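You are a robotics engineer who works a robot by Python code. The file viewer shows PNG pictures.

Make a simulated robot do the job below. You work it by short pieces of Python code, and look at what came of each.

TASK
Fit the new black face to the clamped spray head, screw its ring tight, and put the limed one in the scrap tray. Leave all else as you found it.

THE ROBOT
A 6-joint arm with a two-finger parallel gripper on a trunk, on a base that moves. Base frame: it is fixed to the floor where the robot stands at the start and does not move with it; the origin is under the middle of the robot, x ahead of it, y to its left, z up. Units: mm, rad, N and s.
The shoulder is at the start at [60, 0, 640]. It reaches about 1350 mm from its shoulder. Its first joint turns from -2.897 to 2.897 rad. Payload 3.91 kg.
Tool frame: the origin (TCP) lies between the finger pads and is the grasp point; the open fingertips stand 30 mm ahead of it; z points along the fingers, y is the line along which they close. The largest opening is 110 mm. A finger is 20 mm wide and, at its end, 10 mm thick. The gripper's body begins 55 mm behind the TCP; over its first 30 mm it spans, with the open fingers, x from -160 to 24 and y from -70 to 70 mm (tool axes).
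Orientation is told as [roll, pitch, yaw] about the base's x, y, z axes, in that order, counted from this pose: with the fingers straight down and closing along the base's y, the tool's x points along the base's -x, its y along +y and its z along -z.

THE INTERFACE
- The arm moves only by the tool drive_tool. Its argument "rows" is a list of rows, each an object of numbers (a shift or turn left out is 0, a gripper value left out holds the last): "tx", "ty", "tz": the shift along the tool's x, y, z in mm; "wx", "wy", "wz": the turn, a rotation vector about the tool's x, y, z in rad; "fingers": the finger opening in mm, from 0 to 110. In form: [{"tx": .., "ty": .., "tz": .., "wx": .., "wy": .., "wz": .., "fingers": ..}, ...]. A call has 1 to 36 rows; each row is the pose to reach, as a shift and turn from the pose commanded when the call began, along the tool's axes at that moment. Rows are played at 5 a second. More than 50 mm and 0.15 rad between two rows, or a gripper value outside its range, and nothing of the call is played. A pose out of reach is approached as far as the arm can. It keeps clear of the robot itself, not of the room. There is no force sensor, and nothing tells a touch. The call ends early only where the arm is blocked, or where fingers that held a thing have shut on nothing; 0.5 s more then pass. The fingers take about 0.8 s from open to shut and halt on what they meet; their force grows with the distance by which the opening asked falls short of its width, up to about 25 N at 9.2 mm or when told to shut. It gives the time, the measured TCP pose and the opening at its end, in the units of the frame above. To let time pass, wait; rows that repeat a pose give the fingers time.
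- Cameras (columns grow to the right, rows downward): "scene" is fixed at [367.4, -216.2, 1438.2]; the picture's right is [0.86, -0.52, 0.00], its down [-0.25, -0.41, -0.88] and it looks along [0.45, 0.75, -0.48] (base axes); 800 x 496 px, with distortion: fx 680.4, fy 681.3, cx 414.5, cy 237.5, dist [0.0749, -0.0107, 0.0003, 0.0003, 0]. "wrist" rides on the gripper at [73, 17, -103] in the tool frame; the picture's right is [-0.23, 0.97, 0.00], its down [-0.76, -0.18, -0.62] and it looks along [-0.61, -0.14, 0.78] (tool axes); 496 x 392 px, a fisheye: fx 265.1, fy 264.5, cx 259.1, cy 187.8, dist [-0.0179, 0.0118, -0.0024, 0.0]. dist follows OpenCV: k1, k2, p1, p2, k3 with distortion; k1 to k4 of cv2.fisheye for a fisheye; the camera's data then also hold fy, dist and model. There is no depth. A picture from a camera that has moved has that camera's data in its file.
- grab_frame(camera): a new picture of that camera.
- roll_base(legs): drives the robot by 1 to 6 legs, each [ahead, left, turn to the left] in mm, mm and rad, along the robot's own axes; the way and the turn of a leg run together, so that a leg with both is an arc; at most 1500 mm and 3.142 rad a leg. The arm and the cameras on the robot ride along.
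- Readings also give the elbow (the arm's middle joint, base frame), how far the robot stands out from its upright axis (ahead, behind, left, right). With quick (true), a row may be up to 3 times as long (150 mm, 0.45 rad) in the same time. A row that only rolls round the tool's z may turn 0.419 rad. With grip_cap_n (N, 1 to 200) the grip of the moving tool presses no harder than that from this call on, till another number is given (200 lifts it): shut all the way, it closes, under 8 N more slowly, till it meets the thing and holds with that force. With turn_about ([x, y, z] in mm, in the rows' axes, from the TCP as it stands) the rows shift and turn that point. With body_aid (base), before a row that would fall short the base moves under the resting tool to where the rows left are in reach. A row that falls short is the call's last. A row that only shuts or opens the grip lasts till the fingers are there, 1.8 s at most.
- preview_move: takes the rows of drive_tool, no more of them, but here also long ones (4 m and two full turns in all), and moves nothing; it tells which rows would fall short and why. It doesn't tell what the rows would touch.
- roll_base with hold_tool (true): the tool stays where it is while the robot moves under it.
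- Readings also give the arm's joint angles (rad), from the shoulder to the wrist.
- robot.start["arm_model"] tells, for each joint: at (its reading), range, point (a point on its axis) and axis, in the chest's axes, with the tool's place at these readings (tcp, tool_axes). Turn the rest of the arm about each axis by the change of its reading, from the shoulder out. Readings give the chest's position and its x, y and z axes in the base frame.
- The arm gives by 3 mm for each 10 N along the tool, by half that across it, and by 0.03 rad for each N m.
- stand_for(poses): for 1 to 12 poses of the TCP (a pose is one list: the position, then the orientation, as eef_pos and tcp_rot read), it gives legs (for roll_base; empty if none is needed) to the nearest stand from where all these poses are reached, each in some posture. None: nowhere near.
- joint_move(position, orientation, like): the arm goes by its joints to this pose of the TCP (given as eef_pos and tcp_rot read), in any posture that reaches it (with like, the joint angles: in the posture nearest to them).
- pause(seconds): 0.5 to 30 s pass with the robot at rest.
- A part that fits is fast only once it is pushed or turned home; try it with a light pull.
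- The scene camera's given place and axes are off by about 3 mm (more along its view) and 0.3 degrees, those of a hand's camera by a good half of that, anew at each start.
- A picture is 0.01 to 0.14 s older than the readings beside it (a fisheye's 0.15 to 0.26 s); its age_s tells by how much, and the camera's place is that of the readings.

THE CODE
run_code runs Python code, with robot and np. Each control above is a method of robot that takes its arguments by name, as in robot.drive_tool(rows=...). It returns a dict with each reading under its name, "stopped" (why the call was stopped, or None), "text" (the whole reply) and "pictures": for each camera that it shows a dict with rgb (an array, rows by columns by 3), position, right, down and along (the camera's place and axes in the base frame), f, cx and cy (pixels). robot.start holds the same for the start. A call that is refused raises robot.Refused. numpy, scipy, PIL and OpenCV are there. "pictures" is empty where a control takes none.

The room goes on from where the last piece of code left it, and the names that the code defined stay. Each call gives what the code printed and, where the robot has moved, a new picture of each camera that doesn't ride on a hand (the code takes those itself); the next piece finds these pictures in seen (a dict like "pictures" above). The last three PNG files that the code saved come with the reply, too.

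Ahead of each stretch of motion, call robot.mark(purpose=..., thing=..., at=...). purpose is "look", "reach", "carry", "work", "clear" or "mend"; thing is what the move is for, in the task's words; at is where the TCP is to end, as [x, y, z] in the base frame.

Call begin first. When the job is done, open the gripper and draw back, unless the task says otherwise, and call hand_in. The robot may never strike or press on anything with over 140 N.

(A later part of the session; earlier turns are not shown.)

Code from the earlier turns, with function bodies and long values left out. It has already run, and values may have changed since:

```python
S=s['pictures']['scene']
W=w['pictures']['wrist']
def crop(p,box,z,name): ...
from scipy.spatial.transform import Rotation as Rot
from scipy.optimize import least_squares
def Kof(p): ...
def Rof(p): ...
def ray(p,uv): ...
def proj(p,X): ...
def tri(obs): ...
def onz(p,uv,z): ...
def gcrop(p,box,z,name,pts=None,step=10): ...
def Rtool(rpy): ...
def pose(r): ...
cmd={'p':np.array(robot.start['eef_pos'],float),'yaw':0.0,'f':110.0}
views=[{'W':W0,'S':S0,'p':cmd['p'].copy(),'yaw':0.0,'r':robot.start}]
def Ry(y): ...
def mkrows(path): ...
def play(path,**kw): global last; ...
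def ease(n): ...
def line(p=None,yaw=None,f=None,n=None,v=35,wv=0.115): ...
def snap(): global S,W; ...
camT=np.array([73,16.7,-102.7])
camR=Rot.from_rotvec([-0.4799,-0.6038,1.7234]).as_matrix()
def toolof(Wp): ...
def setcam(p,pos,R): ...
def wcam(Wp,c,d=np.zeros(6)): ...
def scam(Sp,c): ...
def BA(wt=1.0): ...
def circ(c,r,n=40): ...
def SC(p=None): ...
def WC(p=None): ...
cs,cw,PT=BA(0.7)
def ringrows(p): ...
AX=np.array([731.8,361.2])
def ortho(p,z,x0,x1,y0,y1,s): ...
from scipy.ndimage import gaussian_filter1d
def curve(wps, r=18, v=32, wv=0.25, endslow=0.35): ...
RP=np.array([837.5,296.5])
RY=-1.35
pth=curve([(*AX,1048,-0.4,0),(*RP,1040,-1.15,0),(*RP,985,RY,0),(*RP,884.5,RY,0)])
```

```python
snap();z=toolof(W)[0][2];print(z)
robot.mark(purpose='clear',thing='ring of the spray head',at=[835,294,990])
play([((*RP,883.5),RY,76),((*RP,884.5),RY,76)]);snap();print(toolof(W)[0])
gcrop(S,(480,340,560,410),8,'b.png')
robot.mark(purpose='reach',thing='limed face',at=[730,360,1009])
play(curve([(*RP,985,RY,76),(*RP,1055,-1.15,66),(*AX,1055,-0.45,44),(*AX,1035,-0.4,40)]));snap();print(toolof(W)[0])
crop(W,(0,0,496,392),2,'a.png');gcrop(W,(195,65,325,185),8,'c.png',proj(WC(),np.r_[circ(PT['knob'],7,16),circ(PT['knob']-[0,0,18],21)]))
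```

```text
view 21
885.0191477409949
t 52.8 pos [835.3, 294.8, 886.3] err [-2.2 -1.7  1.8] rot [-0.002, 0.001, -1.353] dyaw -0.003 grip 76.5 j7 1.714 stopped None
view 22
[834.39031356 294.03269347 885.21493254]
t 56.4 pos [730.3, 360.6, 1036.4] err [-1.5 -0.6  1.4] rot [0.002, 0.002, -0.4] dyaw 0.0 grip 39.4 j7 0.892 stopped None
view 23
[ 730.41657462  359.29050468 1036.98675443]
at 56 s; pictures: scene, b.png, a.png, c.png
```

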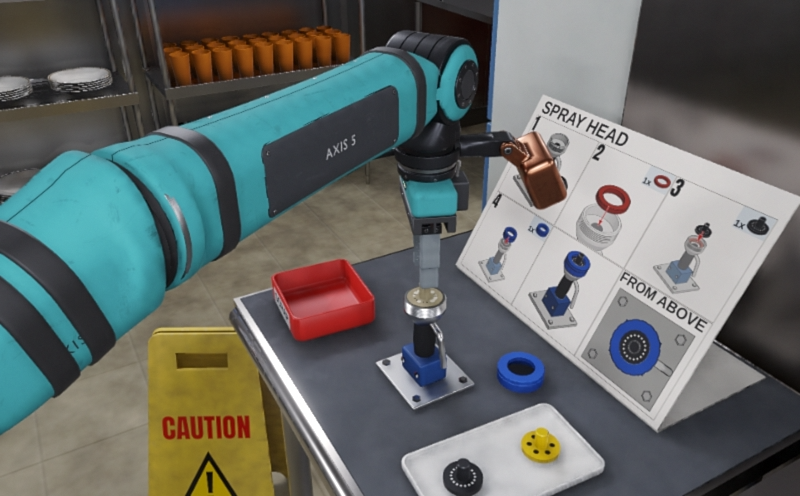

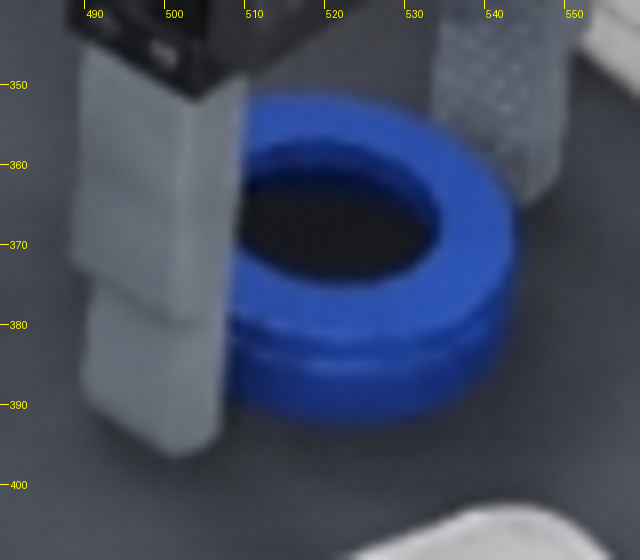

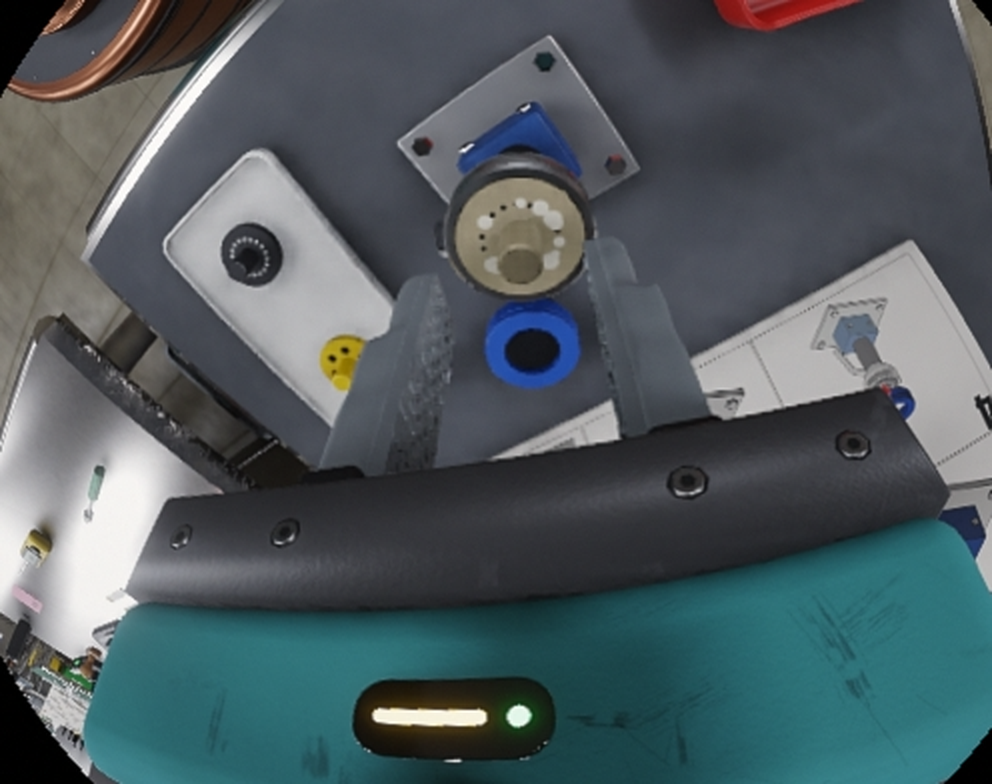

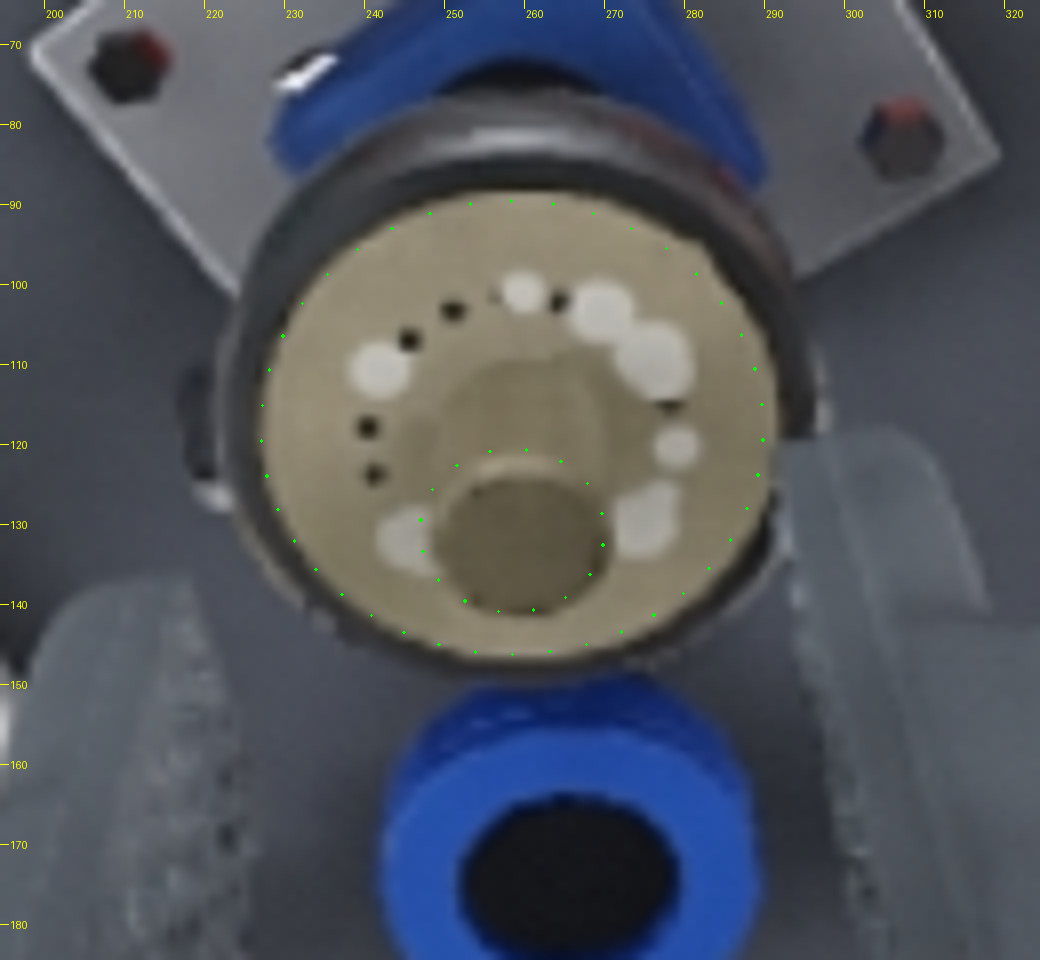

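```python
pth=line((*AX,1007.5),f=30,n=3)
play(pth+[(pth[-1][0],cmd['yaw'],0)]);snap();print(toolof(W)[0]);Vold=len(views)-1
gcrop(W,(195,85,325,205),7,'a.png')
robot.mark(purpose='carry',thing='limed face',at=[678,558,900])
play(line((*AX,1045),yaw=-0.25,n=5));snap()
gcrop(W,(195,65,325,205),7,'b.png');gcrop(S,(380,225,470,335),9,'c.png')
```

```text
t 58.1 pos [731.1, 361.4, 1008.7] err [-0.7  0.2  1.2] rot [-0.002, 0.002, -0.399] dyaw 0.001 grip 12.8 j7 0.894 stopped None
view 24
[ 730.97985255  359.56296147 1008.70312221]
t 59.5 pos [732.0, 360.4, 1046.2] err [ 0.2 -0.8  1.2] rot [-0.001, 0.001, -0.251] dyaw -0.001 grip 12.8 j7 0.744 stopped None
view 25
at 59 s; pictures: scene, a.png, b.png, c.png
```

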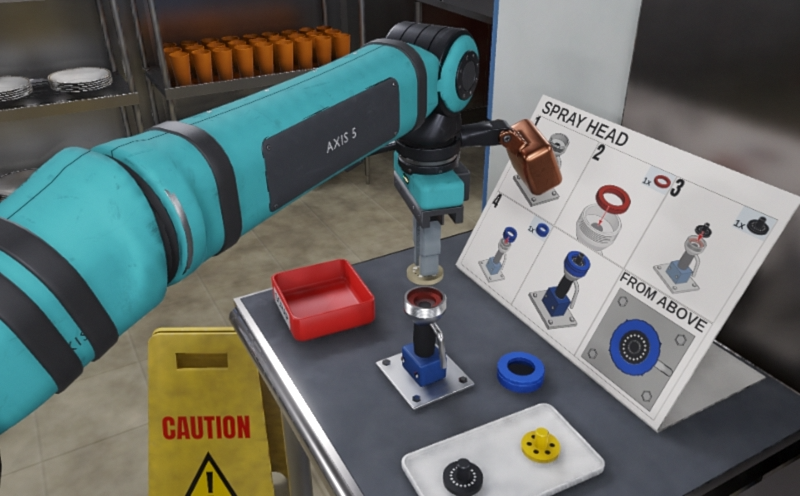

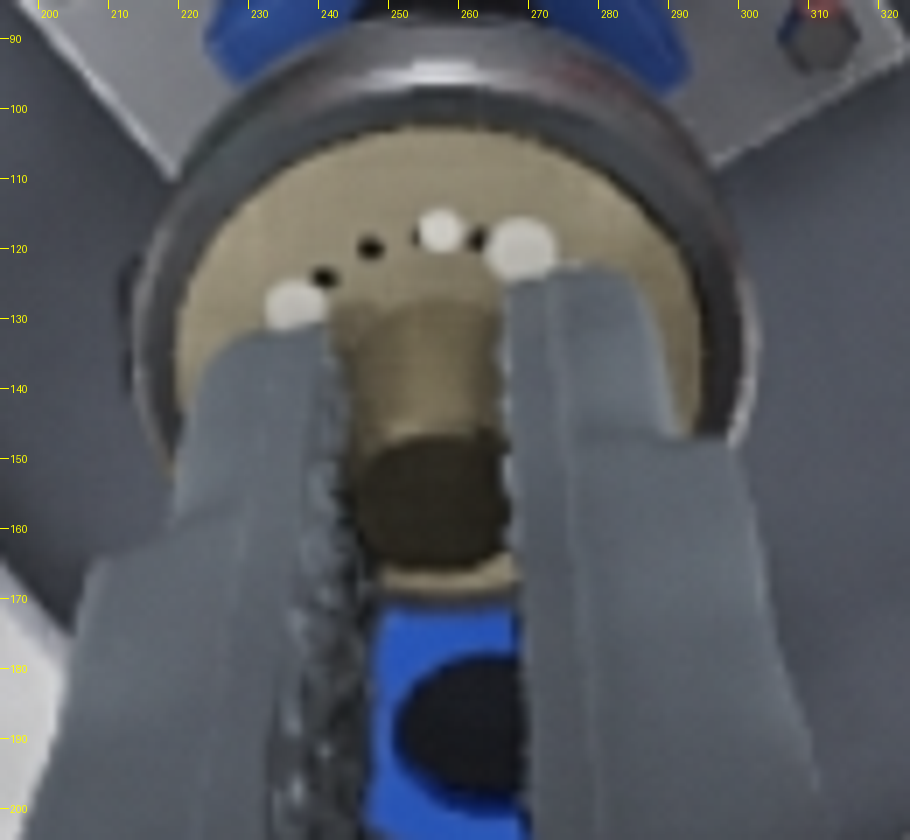

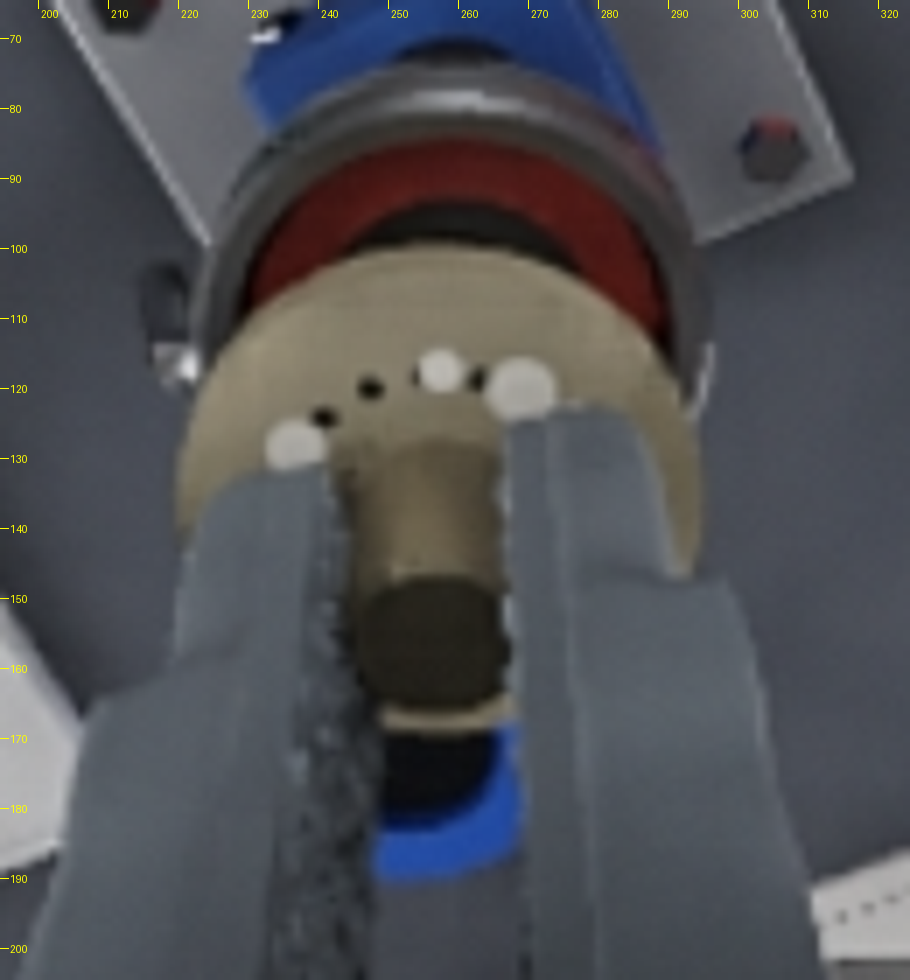

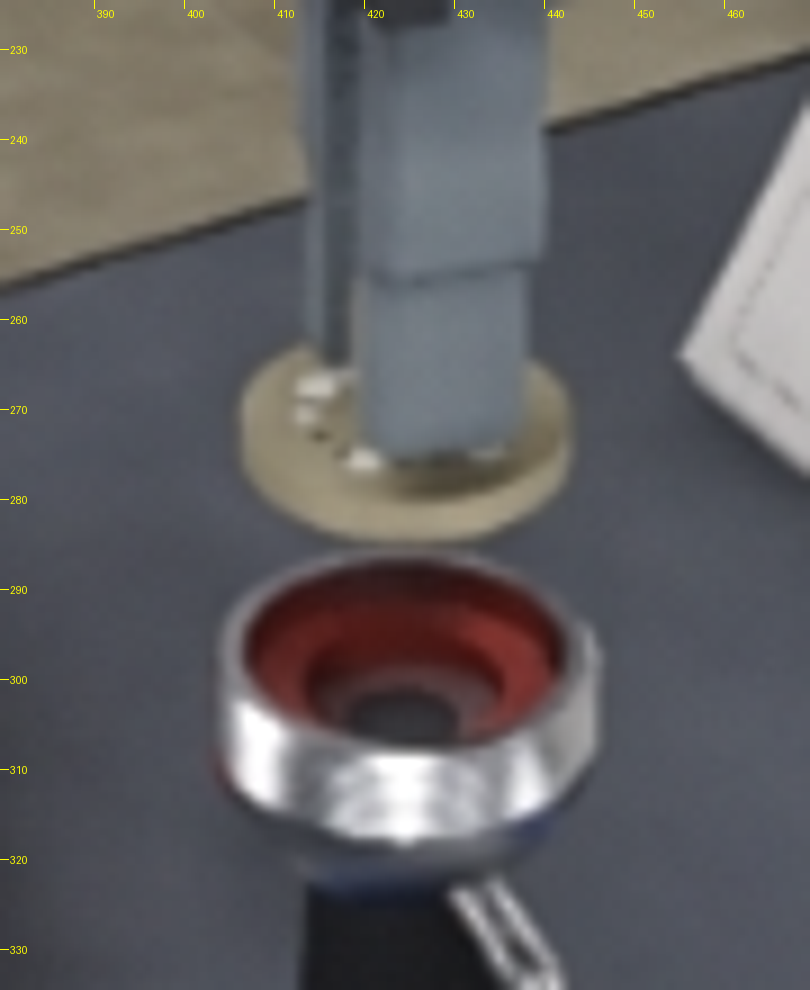

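```python
SP=np.array([679.5,559])
play(curve([(*SP,1015,-0.1,0),(*SP,892.5,-0.1,0)],r=40,v=36));snap();print(toolof(W)[0])
crop(W,(0,0,496,392),2,'a.png');gcrop(S,(250,200,470,350),5,'b.png')
```

```text
t 62.1 pos [677.7, 558.1, 896.6] err [-1.8 -0.9  4.1] rot [0.003, -0.004, -0.104] dyaw -0.004 grip 12.7 j7 0.836 stopped None
view 26
[677.32562538 556.46817196 896.75380963]
at 62 s; pictures: scene, a.png, b.png
```

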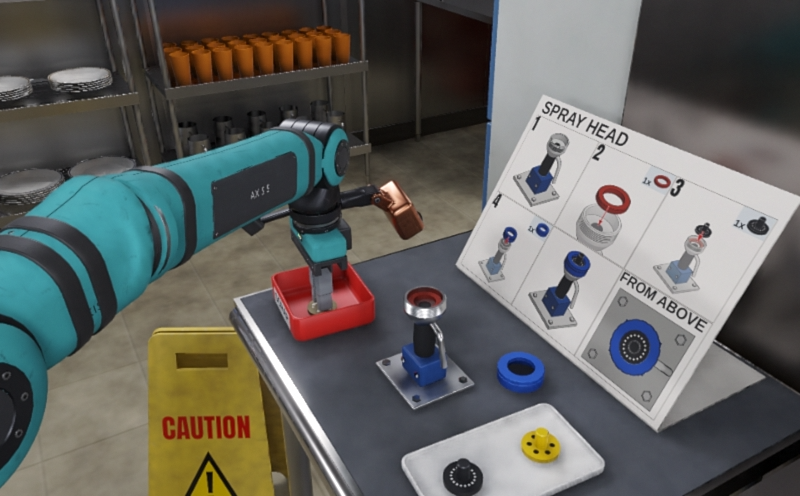

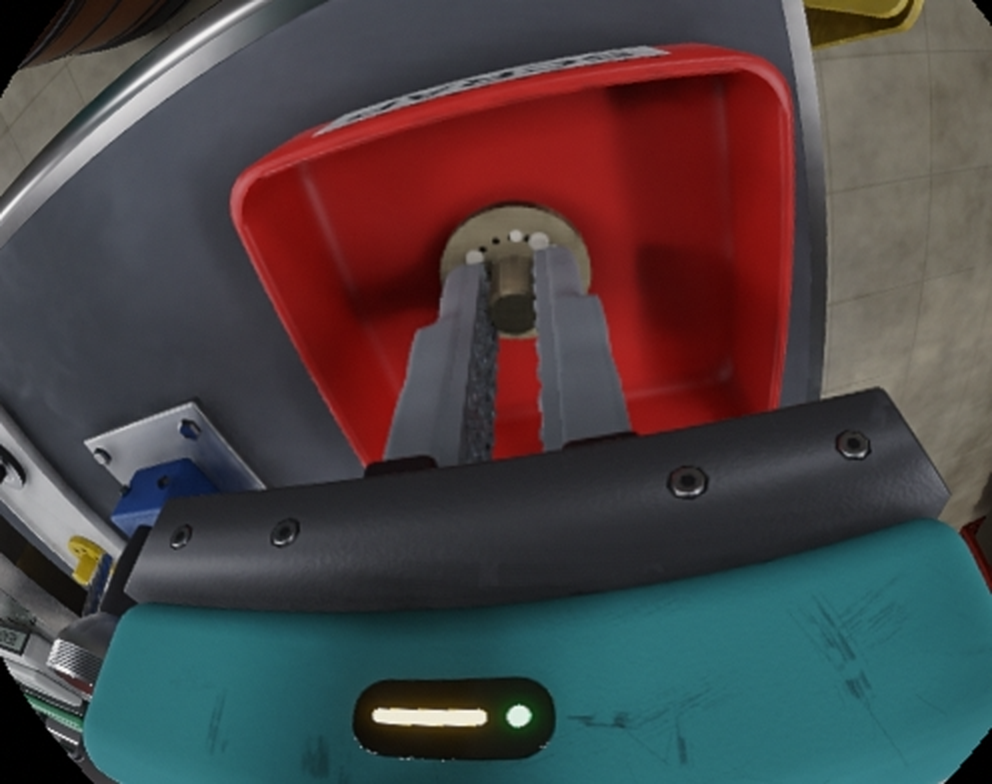

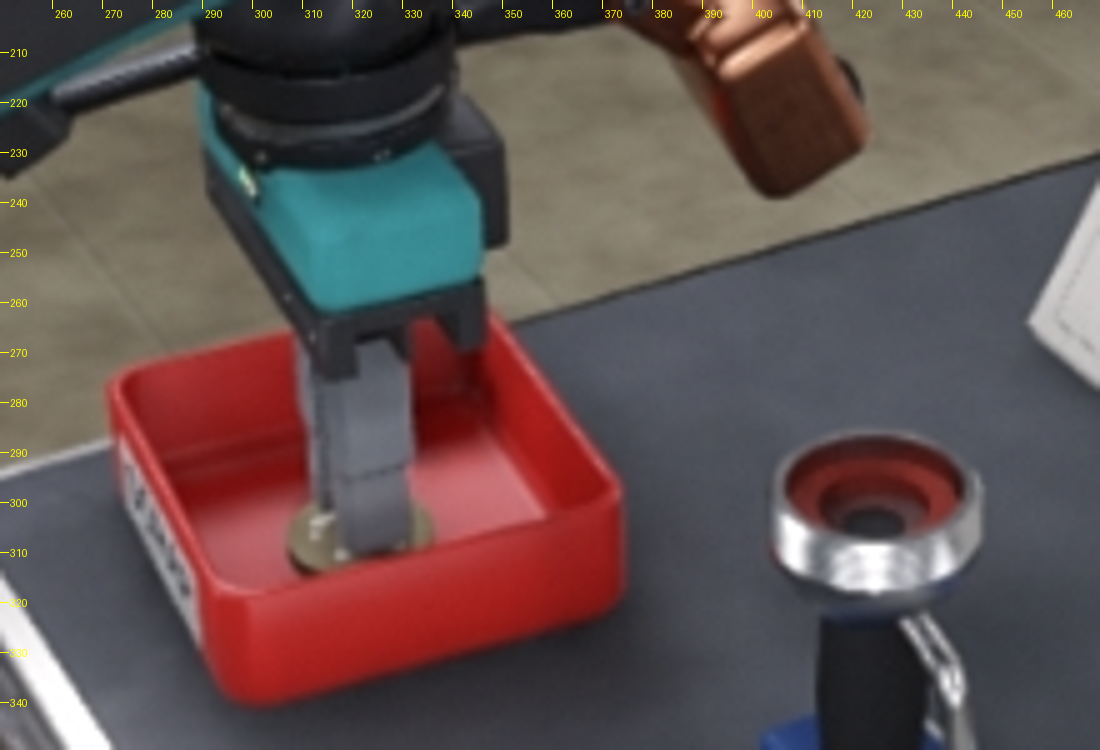

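```python
robot.mark(purpose='clear',thing='limed face',at=[678,558,1000])
play([((*SP,894.5),-0.1,36),((*SP,895.5),-0.1,36)])
BP=PT['black'][:2]+[1.4,1.1]
robot.mark(purpose='reach',thing='new black face',at=[675,193,895.5])
play(curve([(*SP,1000,-0.1,36),(678,460,1030,-0.1,36),(677,270,1030,-0.1,36),(*BP,1000,-0.1,36),(*BP,922,-0.1,36)],r=40,v=42));snap();print(toolof(W)[0])
b=PT['black']
crop(W,(0,0,496,392),2,'a.png');gcrop(W,(195,65,325,185),8,'c.png',proj(WC(),np.r_[circ(b+[0,0,18],7,16),circ(b,21.3)]))
```

```text
t 62.9 pos [678.0, 558.8, 896.6] err [-1.5 -0.2  1.1] rot [0.001, -0.002, -0.104] dyaw -0.004 grip 36.0 j7 0.836 stopped None
t 66.3 pos [672.7, 194.0, 923.6] err [-3.4  0.   1.6] rot [0.001, -0.002, -0.104] dyaw -0.004 grip 36.0 j7 0.405 stopped None
view 27
[671.91549198 192.79007066 921.90400173]
at 66 s; pictures: scene, a.png, c.png
```

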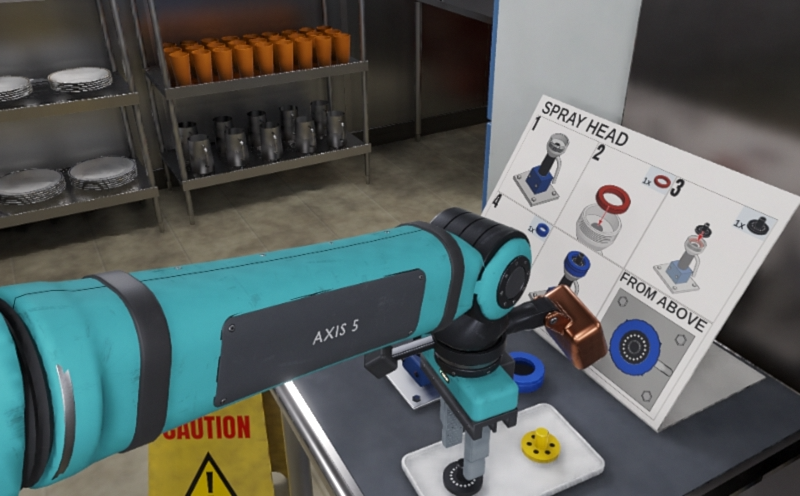

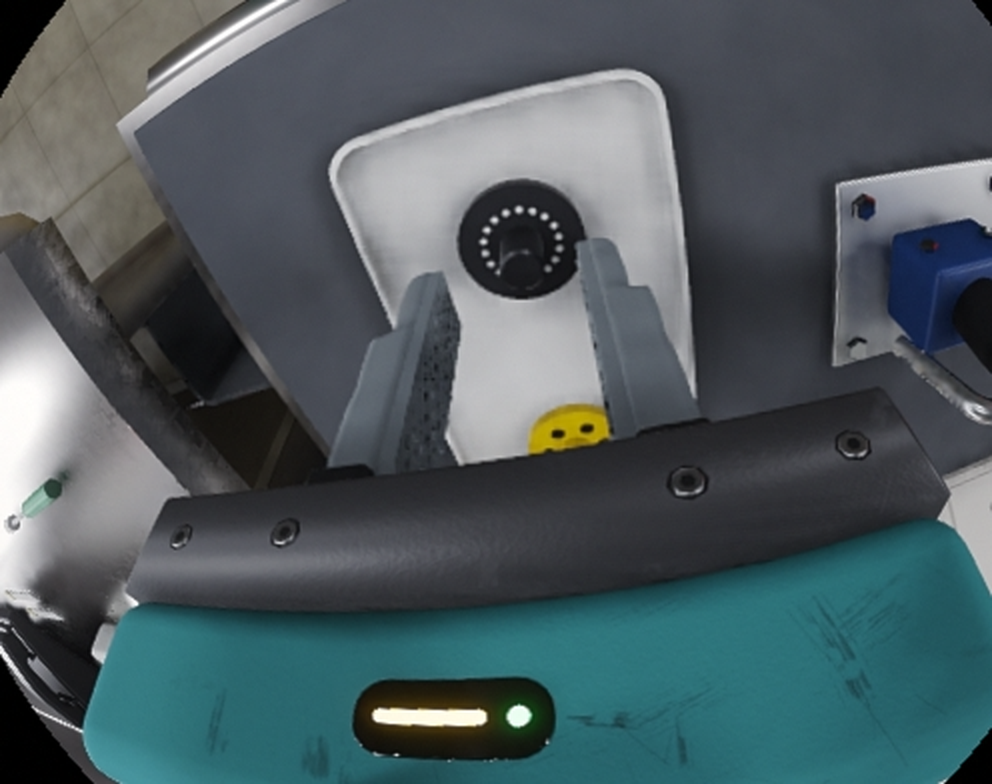

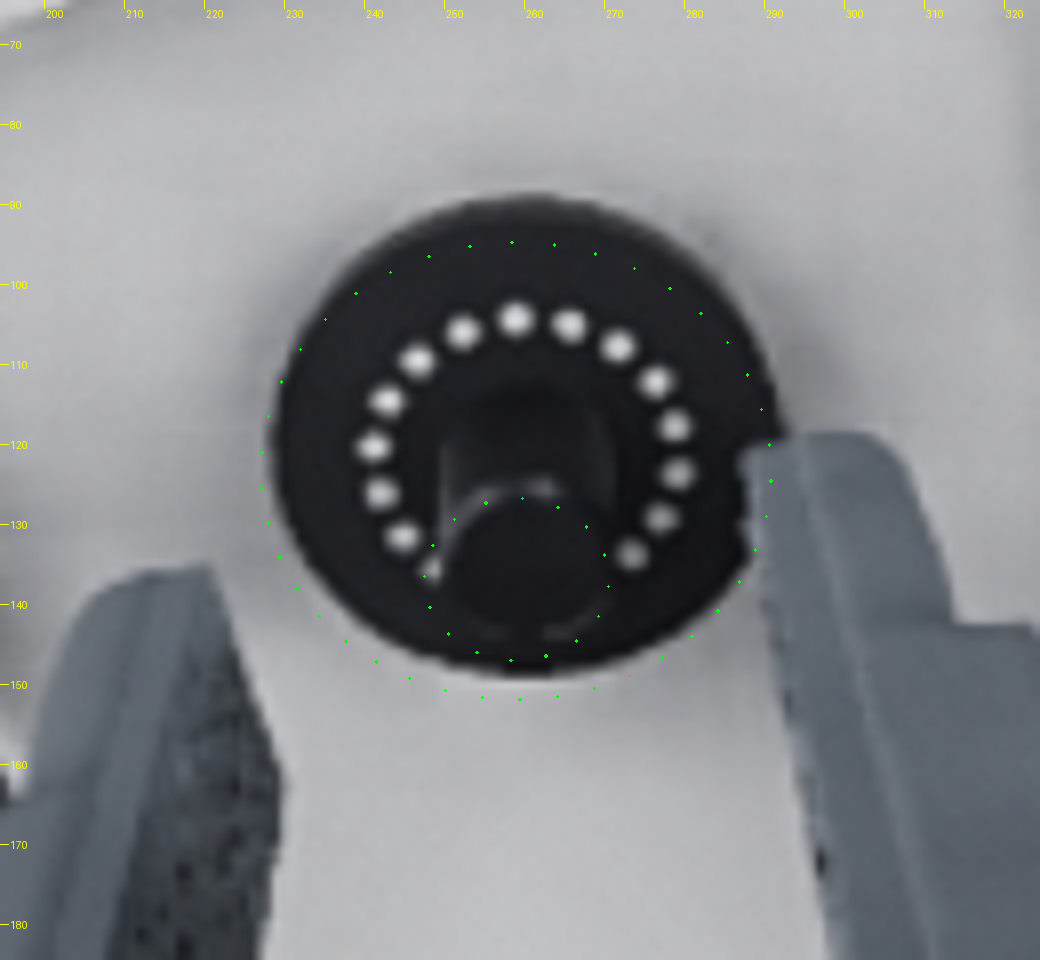

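```python
from scipy import ndimage as ndi
def TC(p=None): return setcam(W if p is None else p,camT+cw[:3],camR@Rot.from_rotvec(cw[3:]).as_matrix())
def fitc(X):
    A=np.c_[2*X[:,:2],np.ones(len(X))];s=np.linalg.lstsq(A,(X[:,:2]**2).sum(1),rcond=None)[0];r=np.sqrt(s[2]+s[0]**2+s[1]**2)
    return s[:2].round(2),round(r,2),round(np.std(np.linalg.norm(X[:,:2]-s[:2],axis=1)),2)
def px(l,box,z): return [((x/z)+box[0]-.5,(y/z)+box[1]-.5) for x,y in l]
dots=px([(403,537),(381,494),(375,447),(388,401),(418,361),(463,332),(516,319),(570,325),(619,346),(656,382),(675,426),(678,473),(661,519),(632,555)],(195,65),8)
for z in(59,61,63): print(z,fitc(np.array([onz(TC(),d,z) for d in dots])))
sd=px([(191,436),(174,458),(168,484),(173,511),(190,535),(216,554),(247,565),(281,567),(313,559),(340,543),(355,521),(360,494),(353,468),(336,443)],(430,415),8)
print(fitc(np.array([onz(SC(),d,861.8) for d in sd])))
old=px([(375,474),(368,428),(410,340),(453,311),(560,301),(671,403)],(195,65),8)
print('old face',fitc(np.array([onz(TC(),d,61.7) for d in old])))
```

```text
59 (array([-0.59,  1.73]), np.float64(12.54), np.float64(0.04))
61 (array([-1.48,  1.53]), np.float64(12.7), np.float64(0.04))
63 (array([-2.37,  1.33]), np.float64(12.85), np.float64(0.04))
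(array([674.56, 192.58]), np.float64(12.72), np.float64(0.06))
old face (array([0.23, 1.47]), np.float64(12.77), np.float64(0.02))
at 66 s; pictures: none, as the robot has not moved
```

```python
BP2=BP+[1.6,0.6]
pth=line((*BP2,894.8),f=30,n=3)
play(pth+[(pth[-1][0],cmd['yaw'],0)]);snap();print(toolof(W)[0])
gcrop(W,(195,85,325,205),7,'a.png')
assert 10<last['grip_width']<16
robot.mark(purpose='carry',thing='new black face',at=[730,360,1009])
play(curve([(*BP2,985,-0.1,0),(695,250,1050,-0.15,0),(731.3,361.2,1060,-0.25,0),(731.3,361.2,1030,-0.25,0)],r=24,v=36));snap();print(toolof(W)[0])
gcrop(W,(195,65,325,205),7,'b.png');gcrop(S,(380,225,470,335),9,'c.png')
```

```text
t 67.8 pos [674.6, 192.0, 896.1] err [-3.1 -2.6  1.3] rot [-0.001, 0.005, -0.1] dyaw 0.0 grip 12.6 j7 0.405 stopped None
view 28
[674.16929588 193.63766297 895.89269047]
t 70.6 pos [731.6, 359.5, 1034.0] err [ 0.3 -1.7  4. ] rot [-0.004, 0.004, -0.25] dyaw 0.0 grip 12.6 j7 0.744 stopped None
view 29
[ 731.03304456  359.14256678 1033.94322472]
at 71 s; pictures: scene, a.png, b.png, c.png
```

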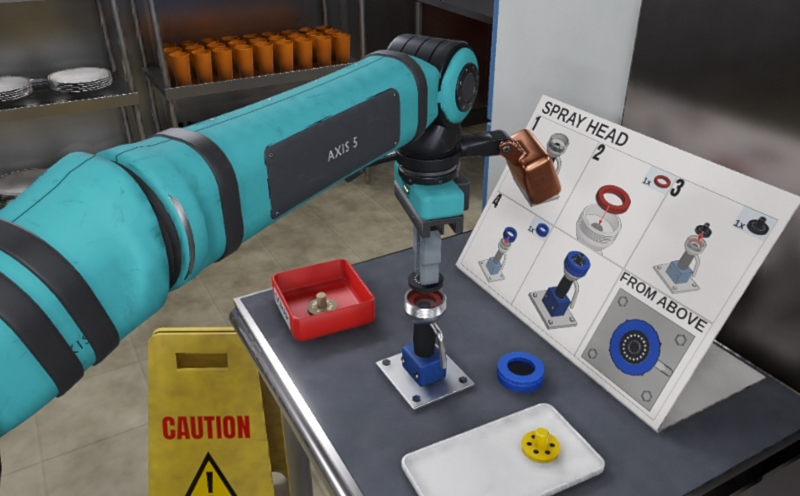

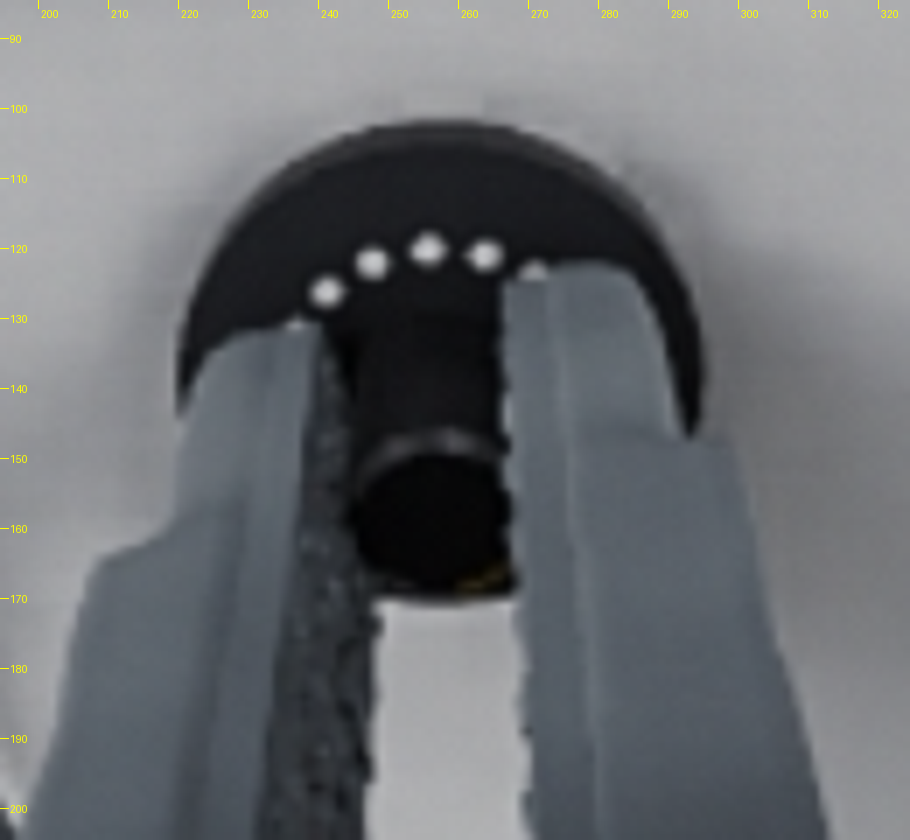

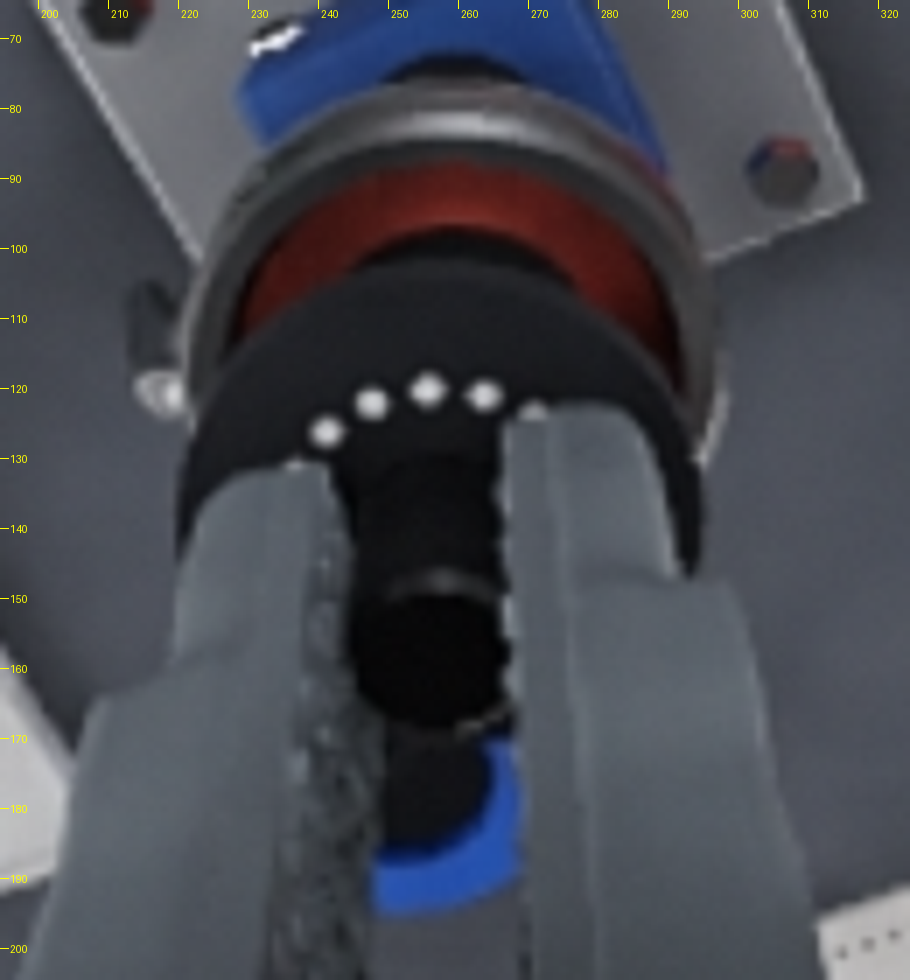

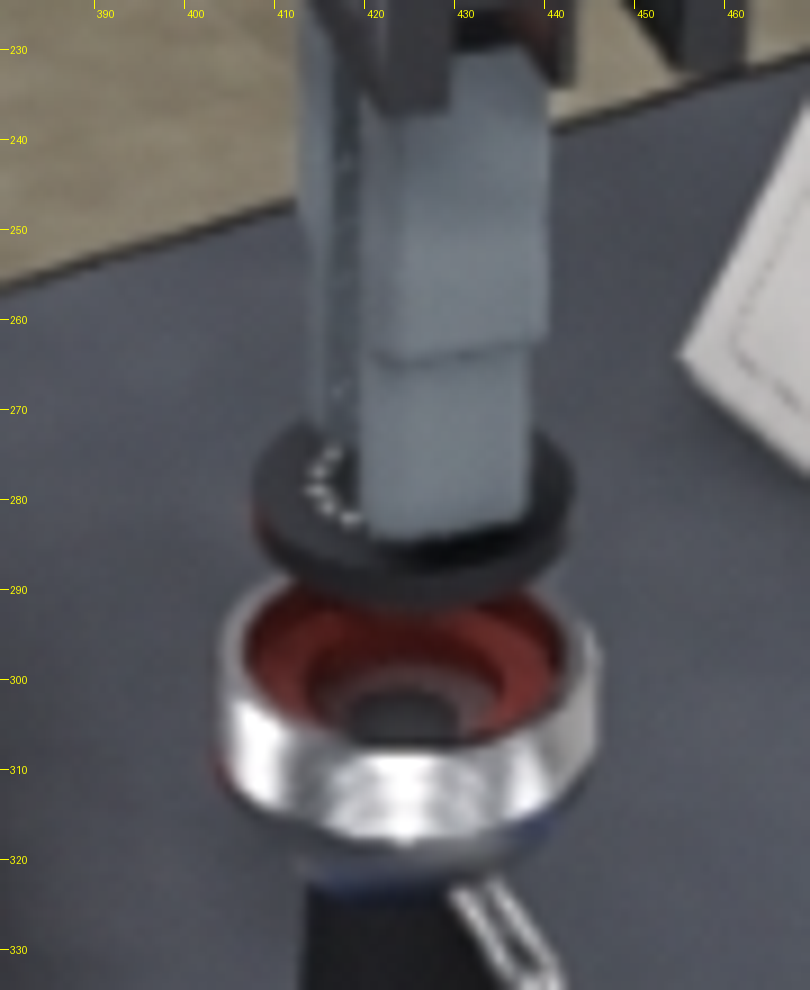

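```python
def edgefit(cam,img,c,r0,dr,angs,sign):
    rs=np.arange(r0-dr,r0+dr,0.05);out=[]
    for a in angs:
        X=np.array(c,float)+np.c_[rs*np.cos(a),rs*np.sin(a),0*rs];uv=proj(cam,X)
        pr=ndi.map_coordinates(img,[uv[:,1],uv[:,0]],order=3);g=gaussian_filter1d(pr,6,order=1,mode='nearest')*sign
        out.append(X[np.argmax(g)])
    return np.array(out)
def fitr(X,r):
    o=least_squares(lambda c:np.linalg.norm(X[:,:2]-c,axis=1)-r,fitc(X)[0],loss='soft_l1',f_scale=.2);return o.x.round(2),np.std(o.fun).round(2)
a=W['rgb'].astype(float);red=a[...,0]-(a[...,1]+a[...,2])/2
zc=1034-974.3
E=edgefit(TC(),red,(0,0.5,zc),22,2.5,np.radians(np.arange(-55,56,5)),-1);print('cup',fitc(E),fitr(E,22))
E2=edgefit(TC(),red,(0,0.5,zc+5.5),14,2.5,np.radians(np.arange(-45,46,5)),1);print('washer',fitc(E2))
dots=px([(327,431),(372,403),(428,390),(485,396)],(195,65),7);print('face',fitr(np.array([onz(TC(),d,34.2) for d in dots]),12.72))
old=px([(325,418),(371,389),(479,380)],(195,65),7);print('oldface',fitr(np.array([onz(TC(),d,33.7) for d in old]),12.72))
sd=px([(333,454),(320,470),(316,488),(328,507),(349,519)],(380,225),9)
print(fitr(np.array([onz(SC(),d,1034-34.2) for d in sd]),12.72))
Sv=views[26]['S'];gcrop(Sv,(395,275,455,325),16,'a.png',proj(SC(),np.r_[circ((730.2,360.2,974),22),circ((730.2,360.2,974),25.5),circ((730.2,360.2,968.5),13.7)]))
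gcrop(W,(205,65,315,165),9,'b.png',proj(TC(),np.r_[E,E2,circ((0.7,1,zc),25.5)]))
```

```text
cup (array([2.47, 1.83]), np.float64(20.62), np.float64(0.15)) (array([0.84, 1.82]), np.float64(0.29))
washer (array([-1.34,  0.99]), np.float64(16.28), np.float64(0.35))
face (array([-0.45, -0.29]), np.float64(0.01))
oldface (array([0.99, 0.06]), np.float64(0.02))
(array([730.96, 359.09]), np.float64(0.19))
at 71 s; pictures: a.png, b.png
```

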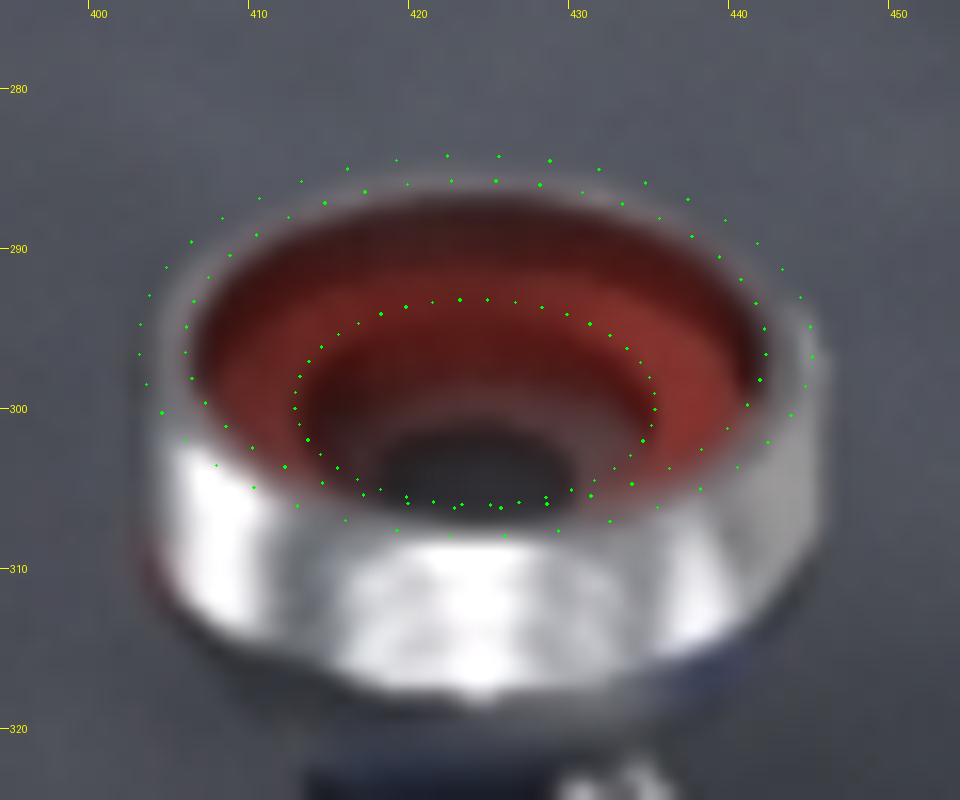

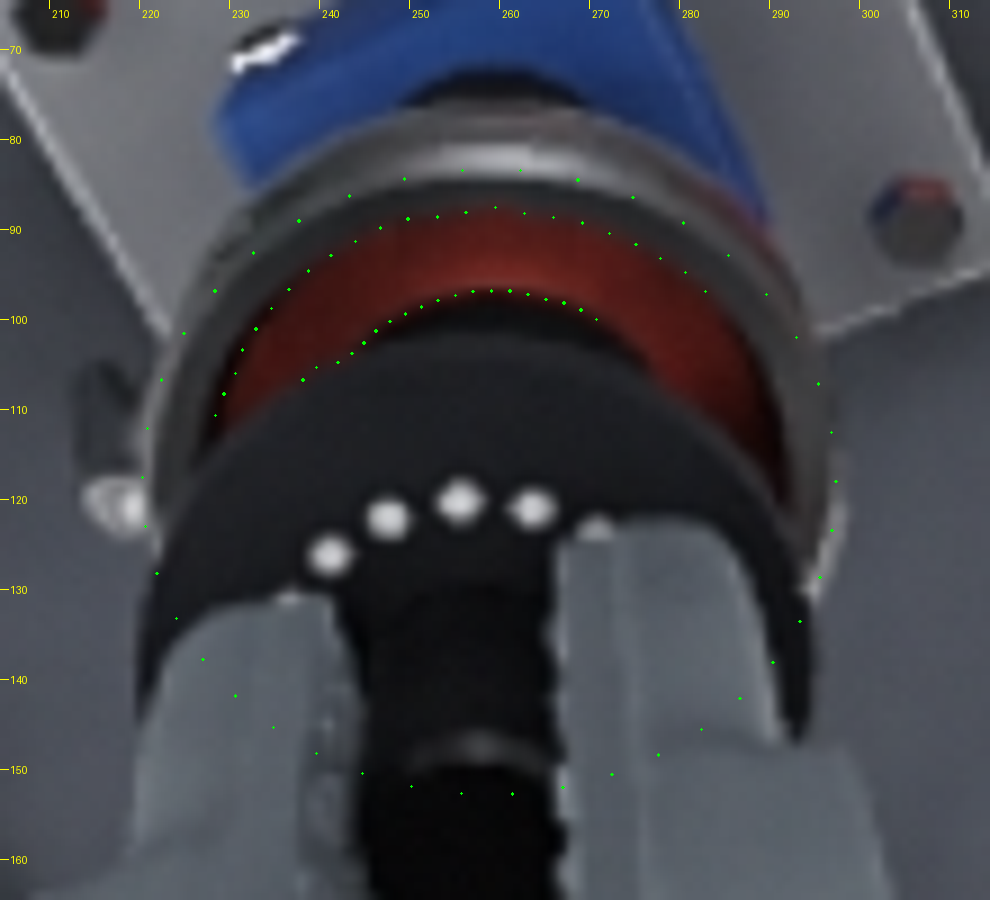

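```python
FP=np.array([730.8,362.0])
play(line((*FP,1013.5),n=3));snap();print(toolof(W)[0])
gcrop(W,(195,85,325,205),7,'b.png');gcrop(S,(395,265,455,325),16,'c.png',proj(SC(),np.r_[circ((730.2,360.2,toolof(W)[0][2]-34.2),21.3),circ((730.2,360.2,toolof(W)[0][2]-34.2),12.72)]))
```

```text
t 71.7 pos [730.7, 361.3, 1016.1] err [-0.1 -0.7  2.6] rot [-0.004, 0.003, -0.25] dyaw 0.0 grip 12.6 j7 0.747 stopped None
view 30
[ 728.58731983  361.72497363 1016.34797858]
at 72 s; pictures: scene, b.png, c.png
```

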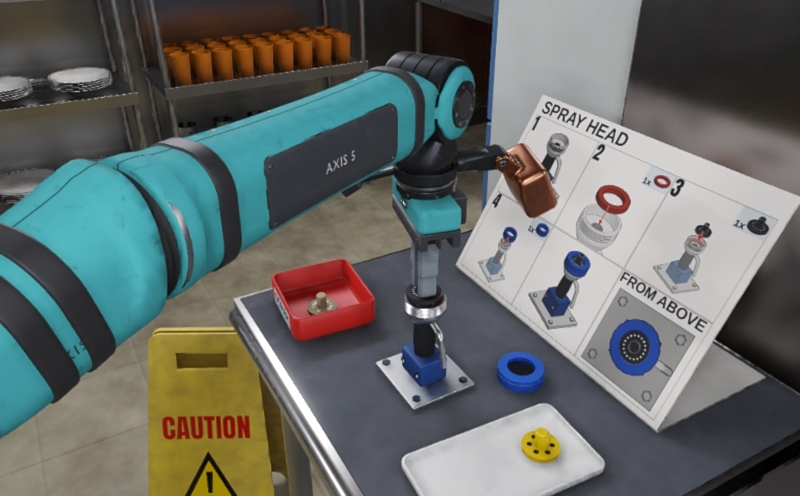

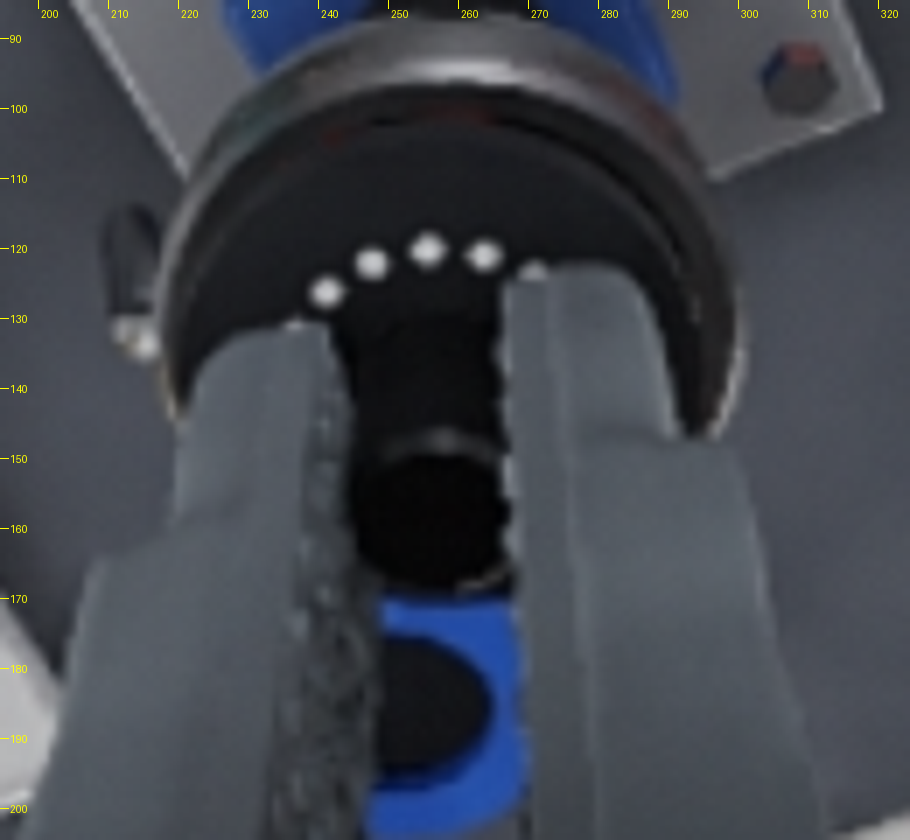

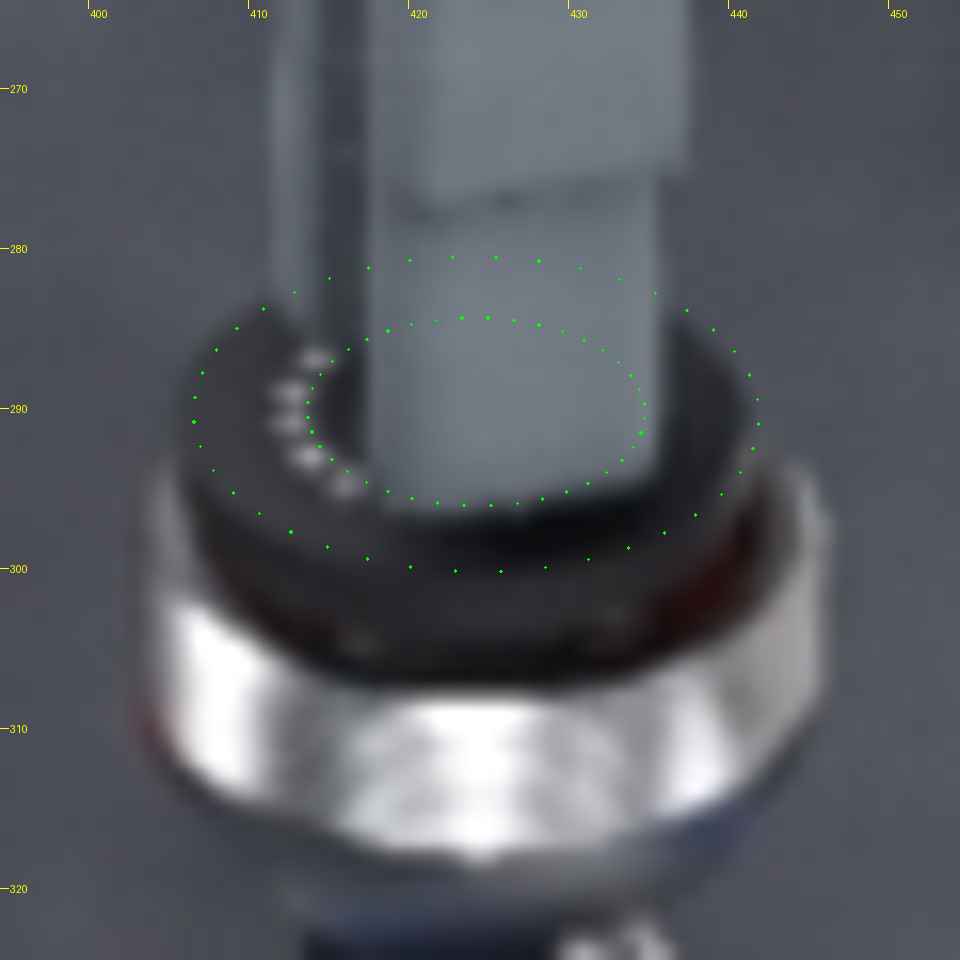

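```python
FP=FP+[1.0,-0.1]
play([((*FP,1012),-0.25,0),((*FP,1009),-0.25,0),((*FP,1006.5),-0.25,0),((*FP,1004.5),-0.25,0)]);snap();print(toolof(W)[0])
gcrop(W,(195,85,325,205),7,'b.png');gcrop(S,(395,265,455,325),16,'c.png',proj(SC(),np.r_[circ((730.2,360.2,975),21.3),circ((730.2,360.2,975),12.72)]))
gcrop(views[Vold]['S'],(395,265,455,325),16,'a.png',proj(SC(),np.r_[circ((730.2,360.2,975),21.3),circ((730.2,360.2,975),12.72)]))
```

```text
t 72.8 pos [730.7, 359.5, 1008.8] err [-1.1 -2.4  4.3] rot [-0.004, 0.004, -0.25] dyaw 0.0 grip 12.7 j7 0.745 stopped None
view 31
[ 730.08692264  360.2894433  1008.29320712]
at 73 s; pictures: scene, b.png, c.png, a.png
```

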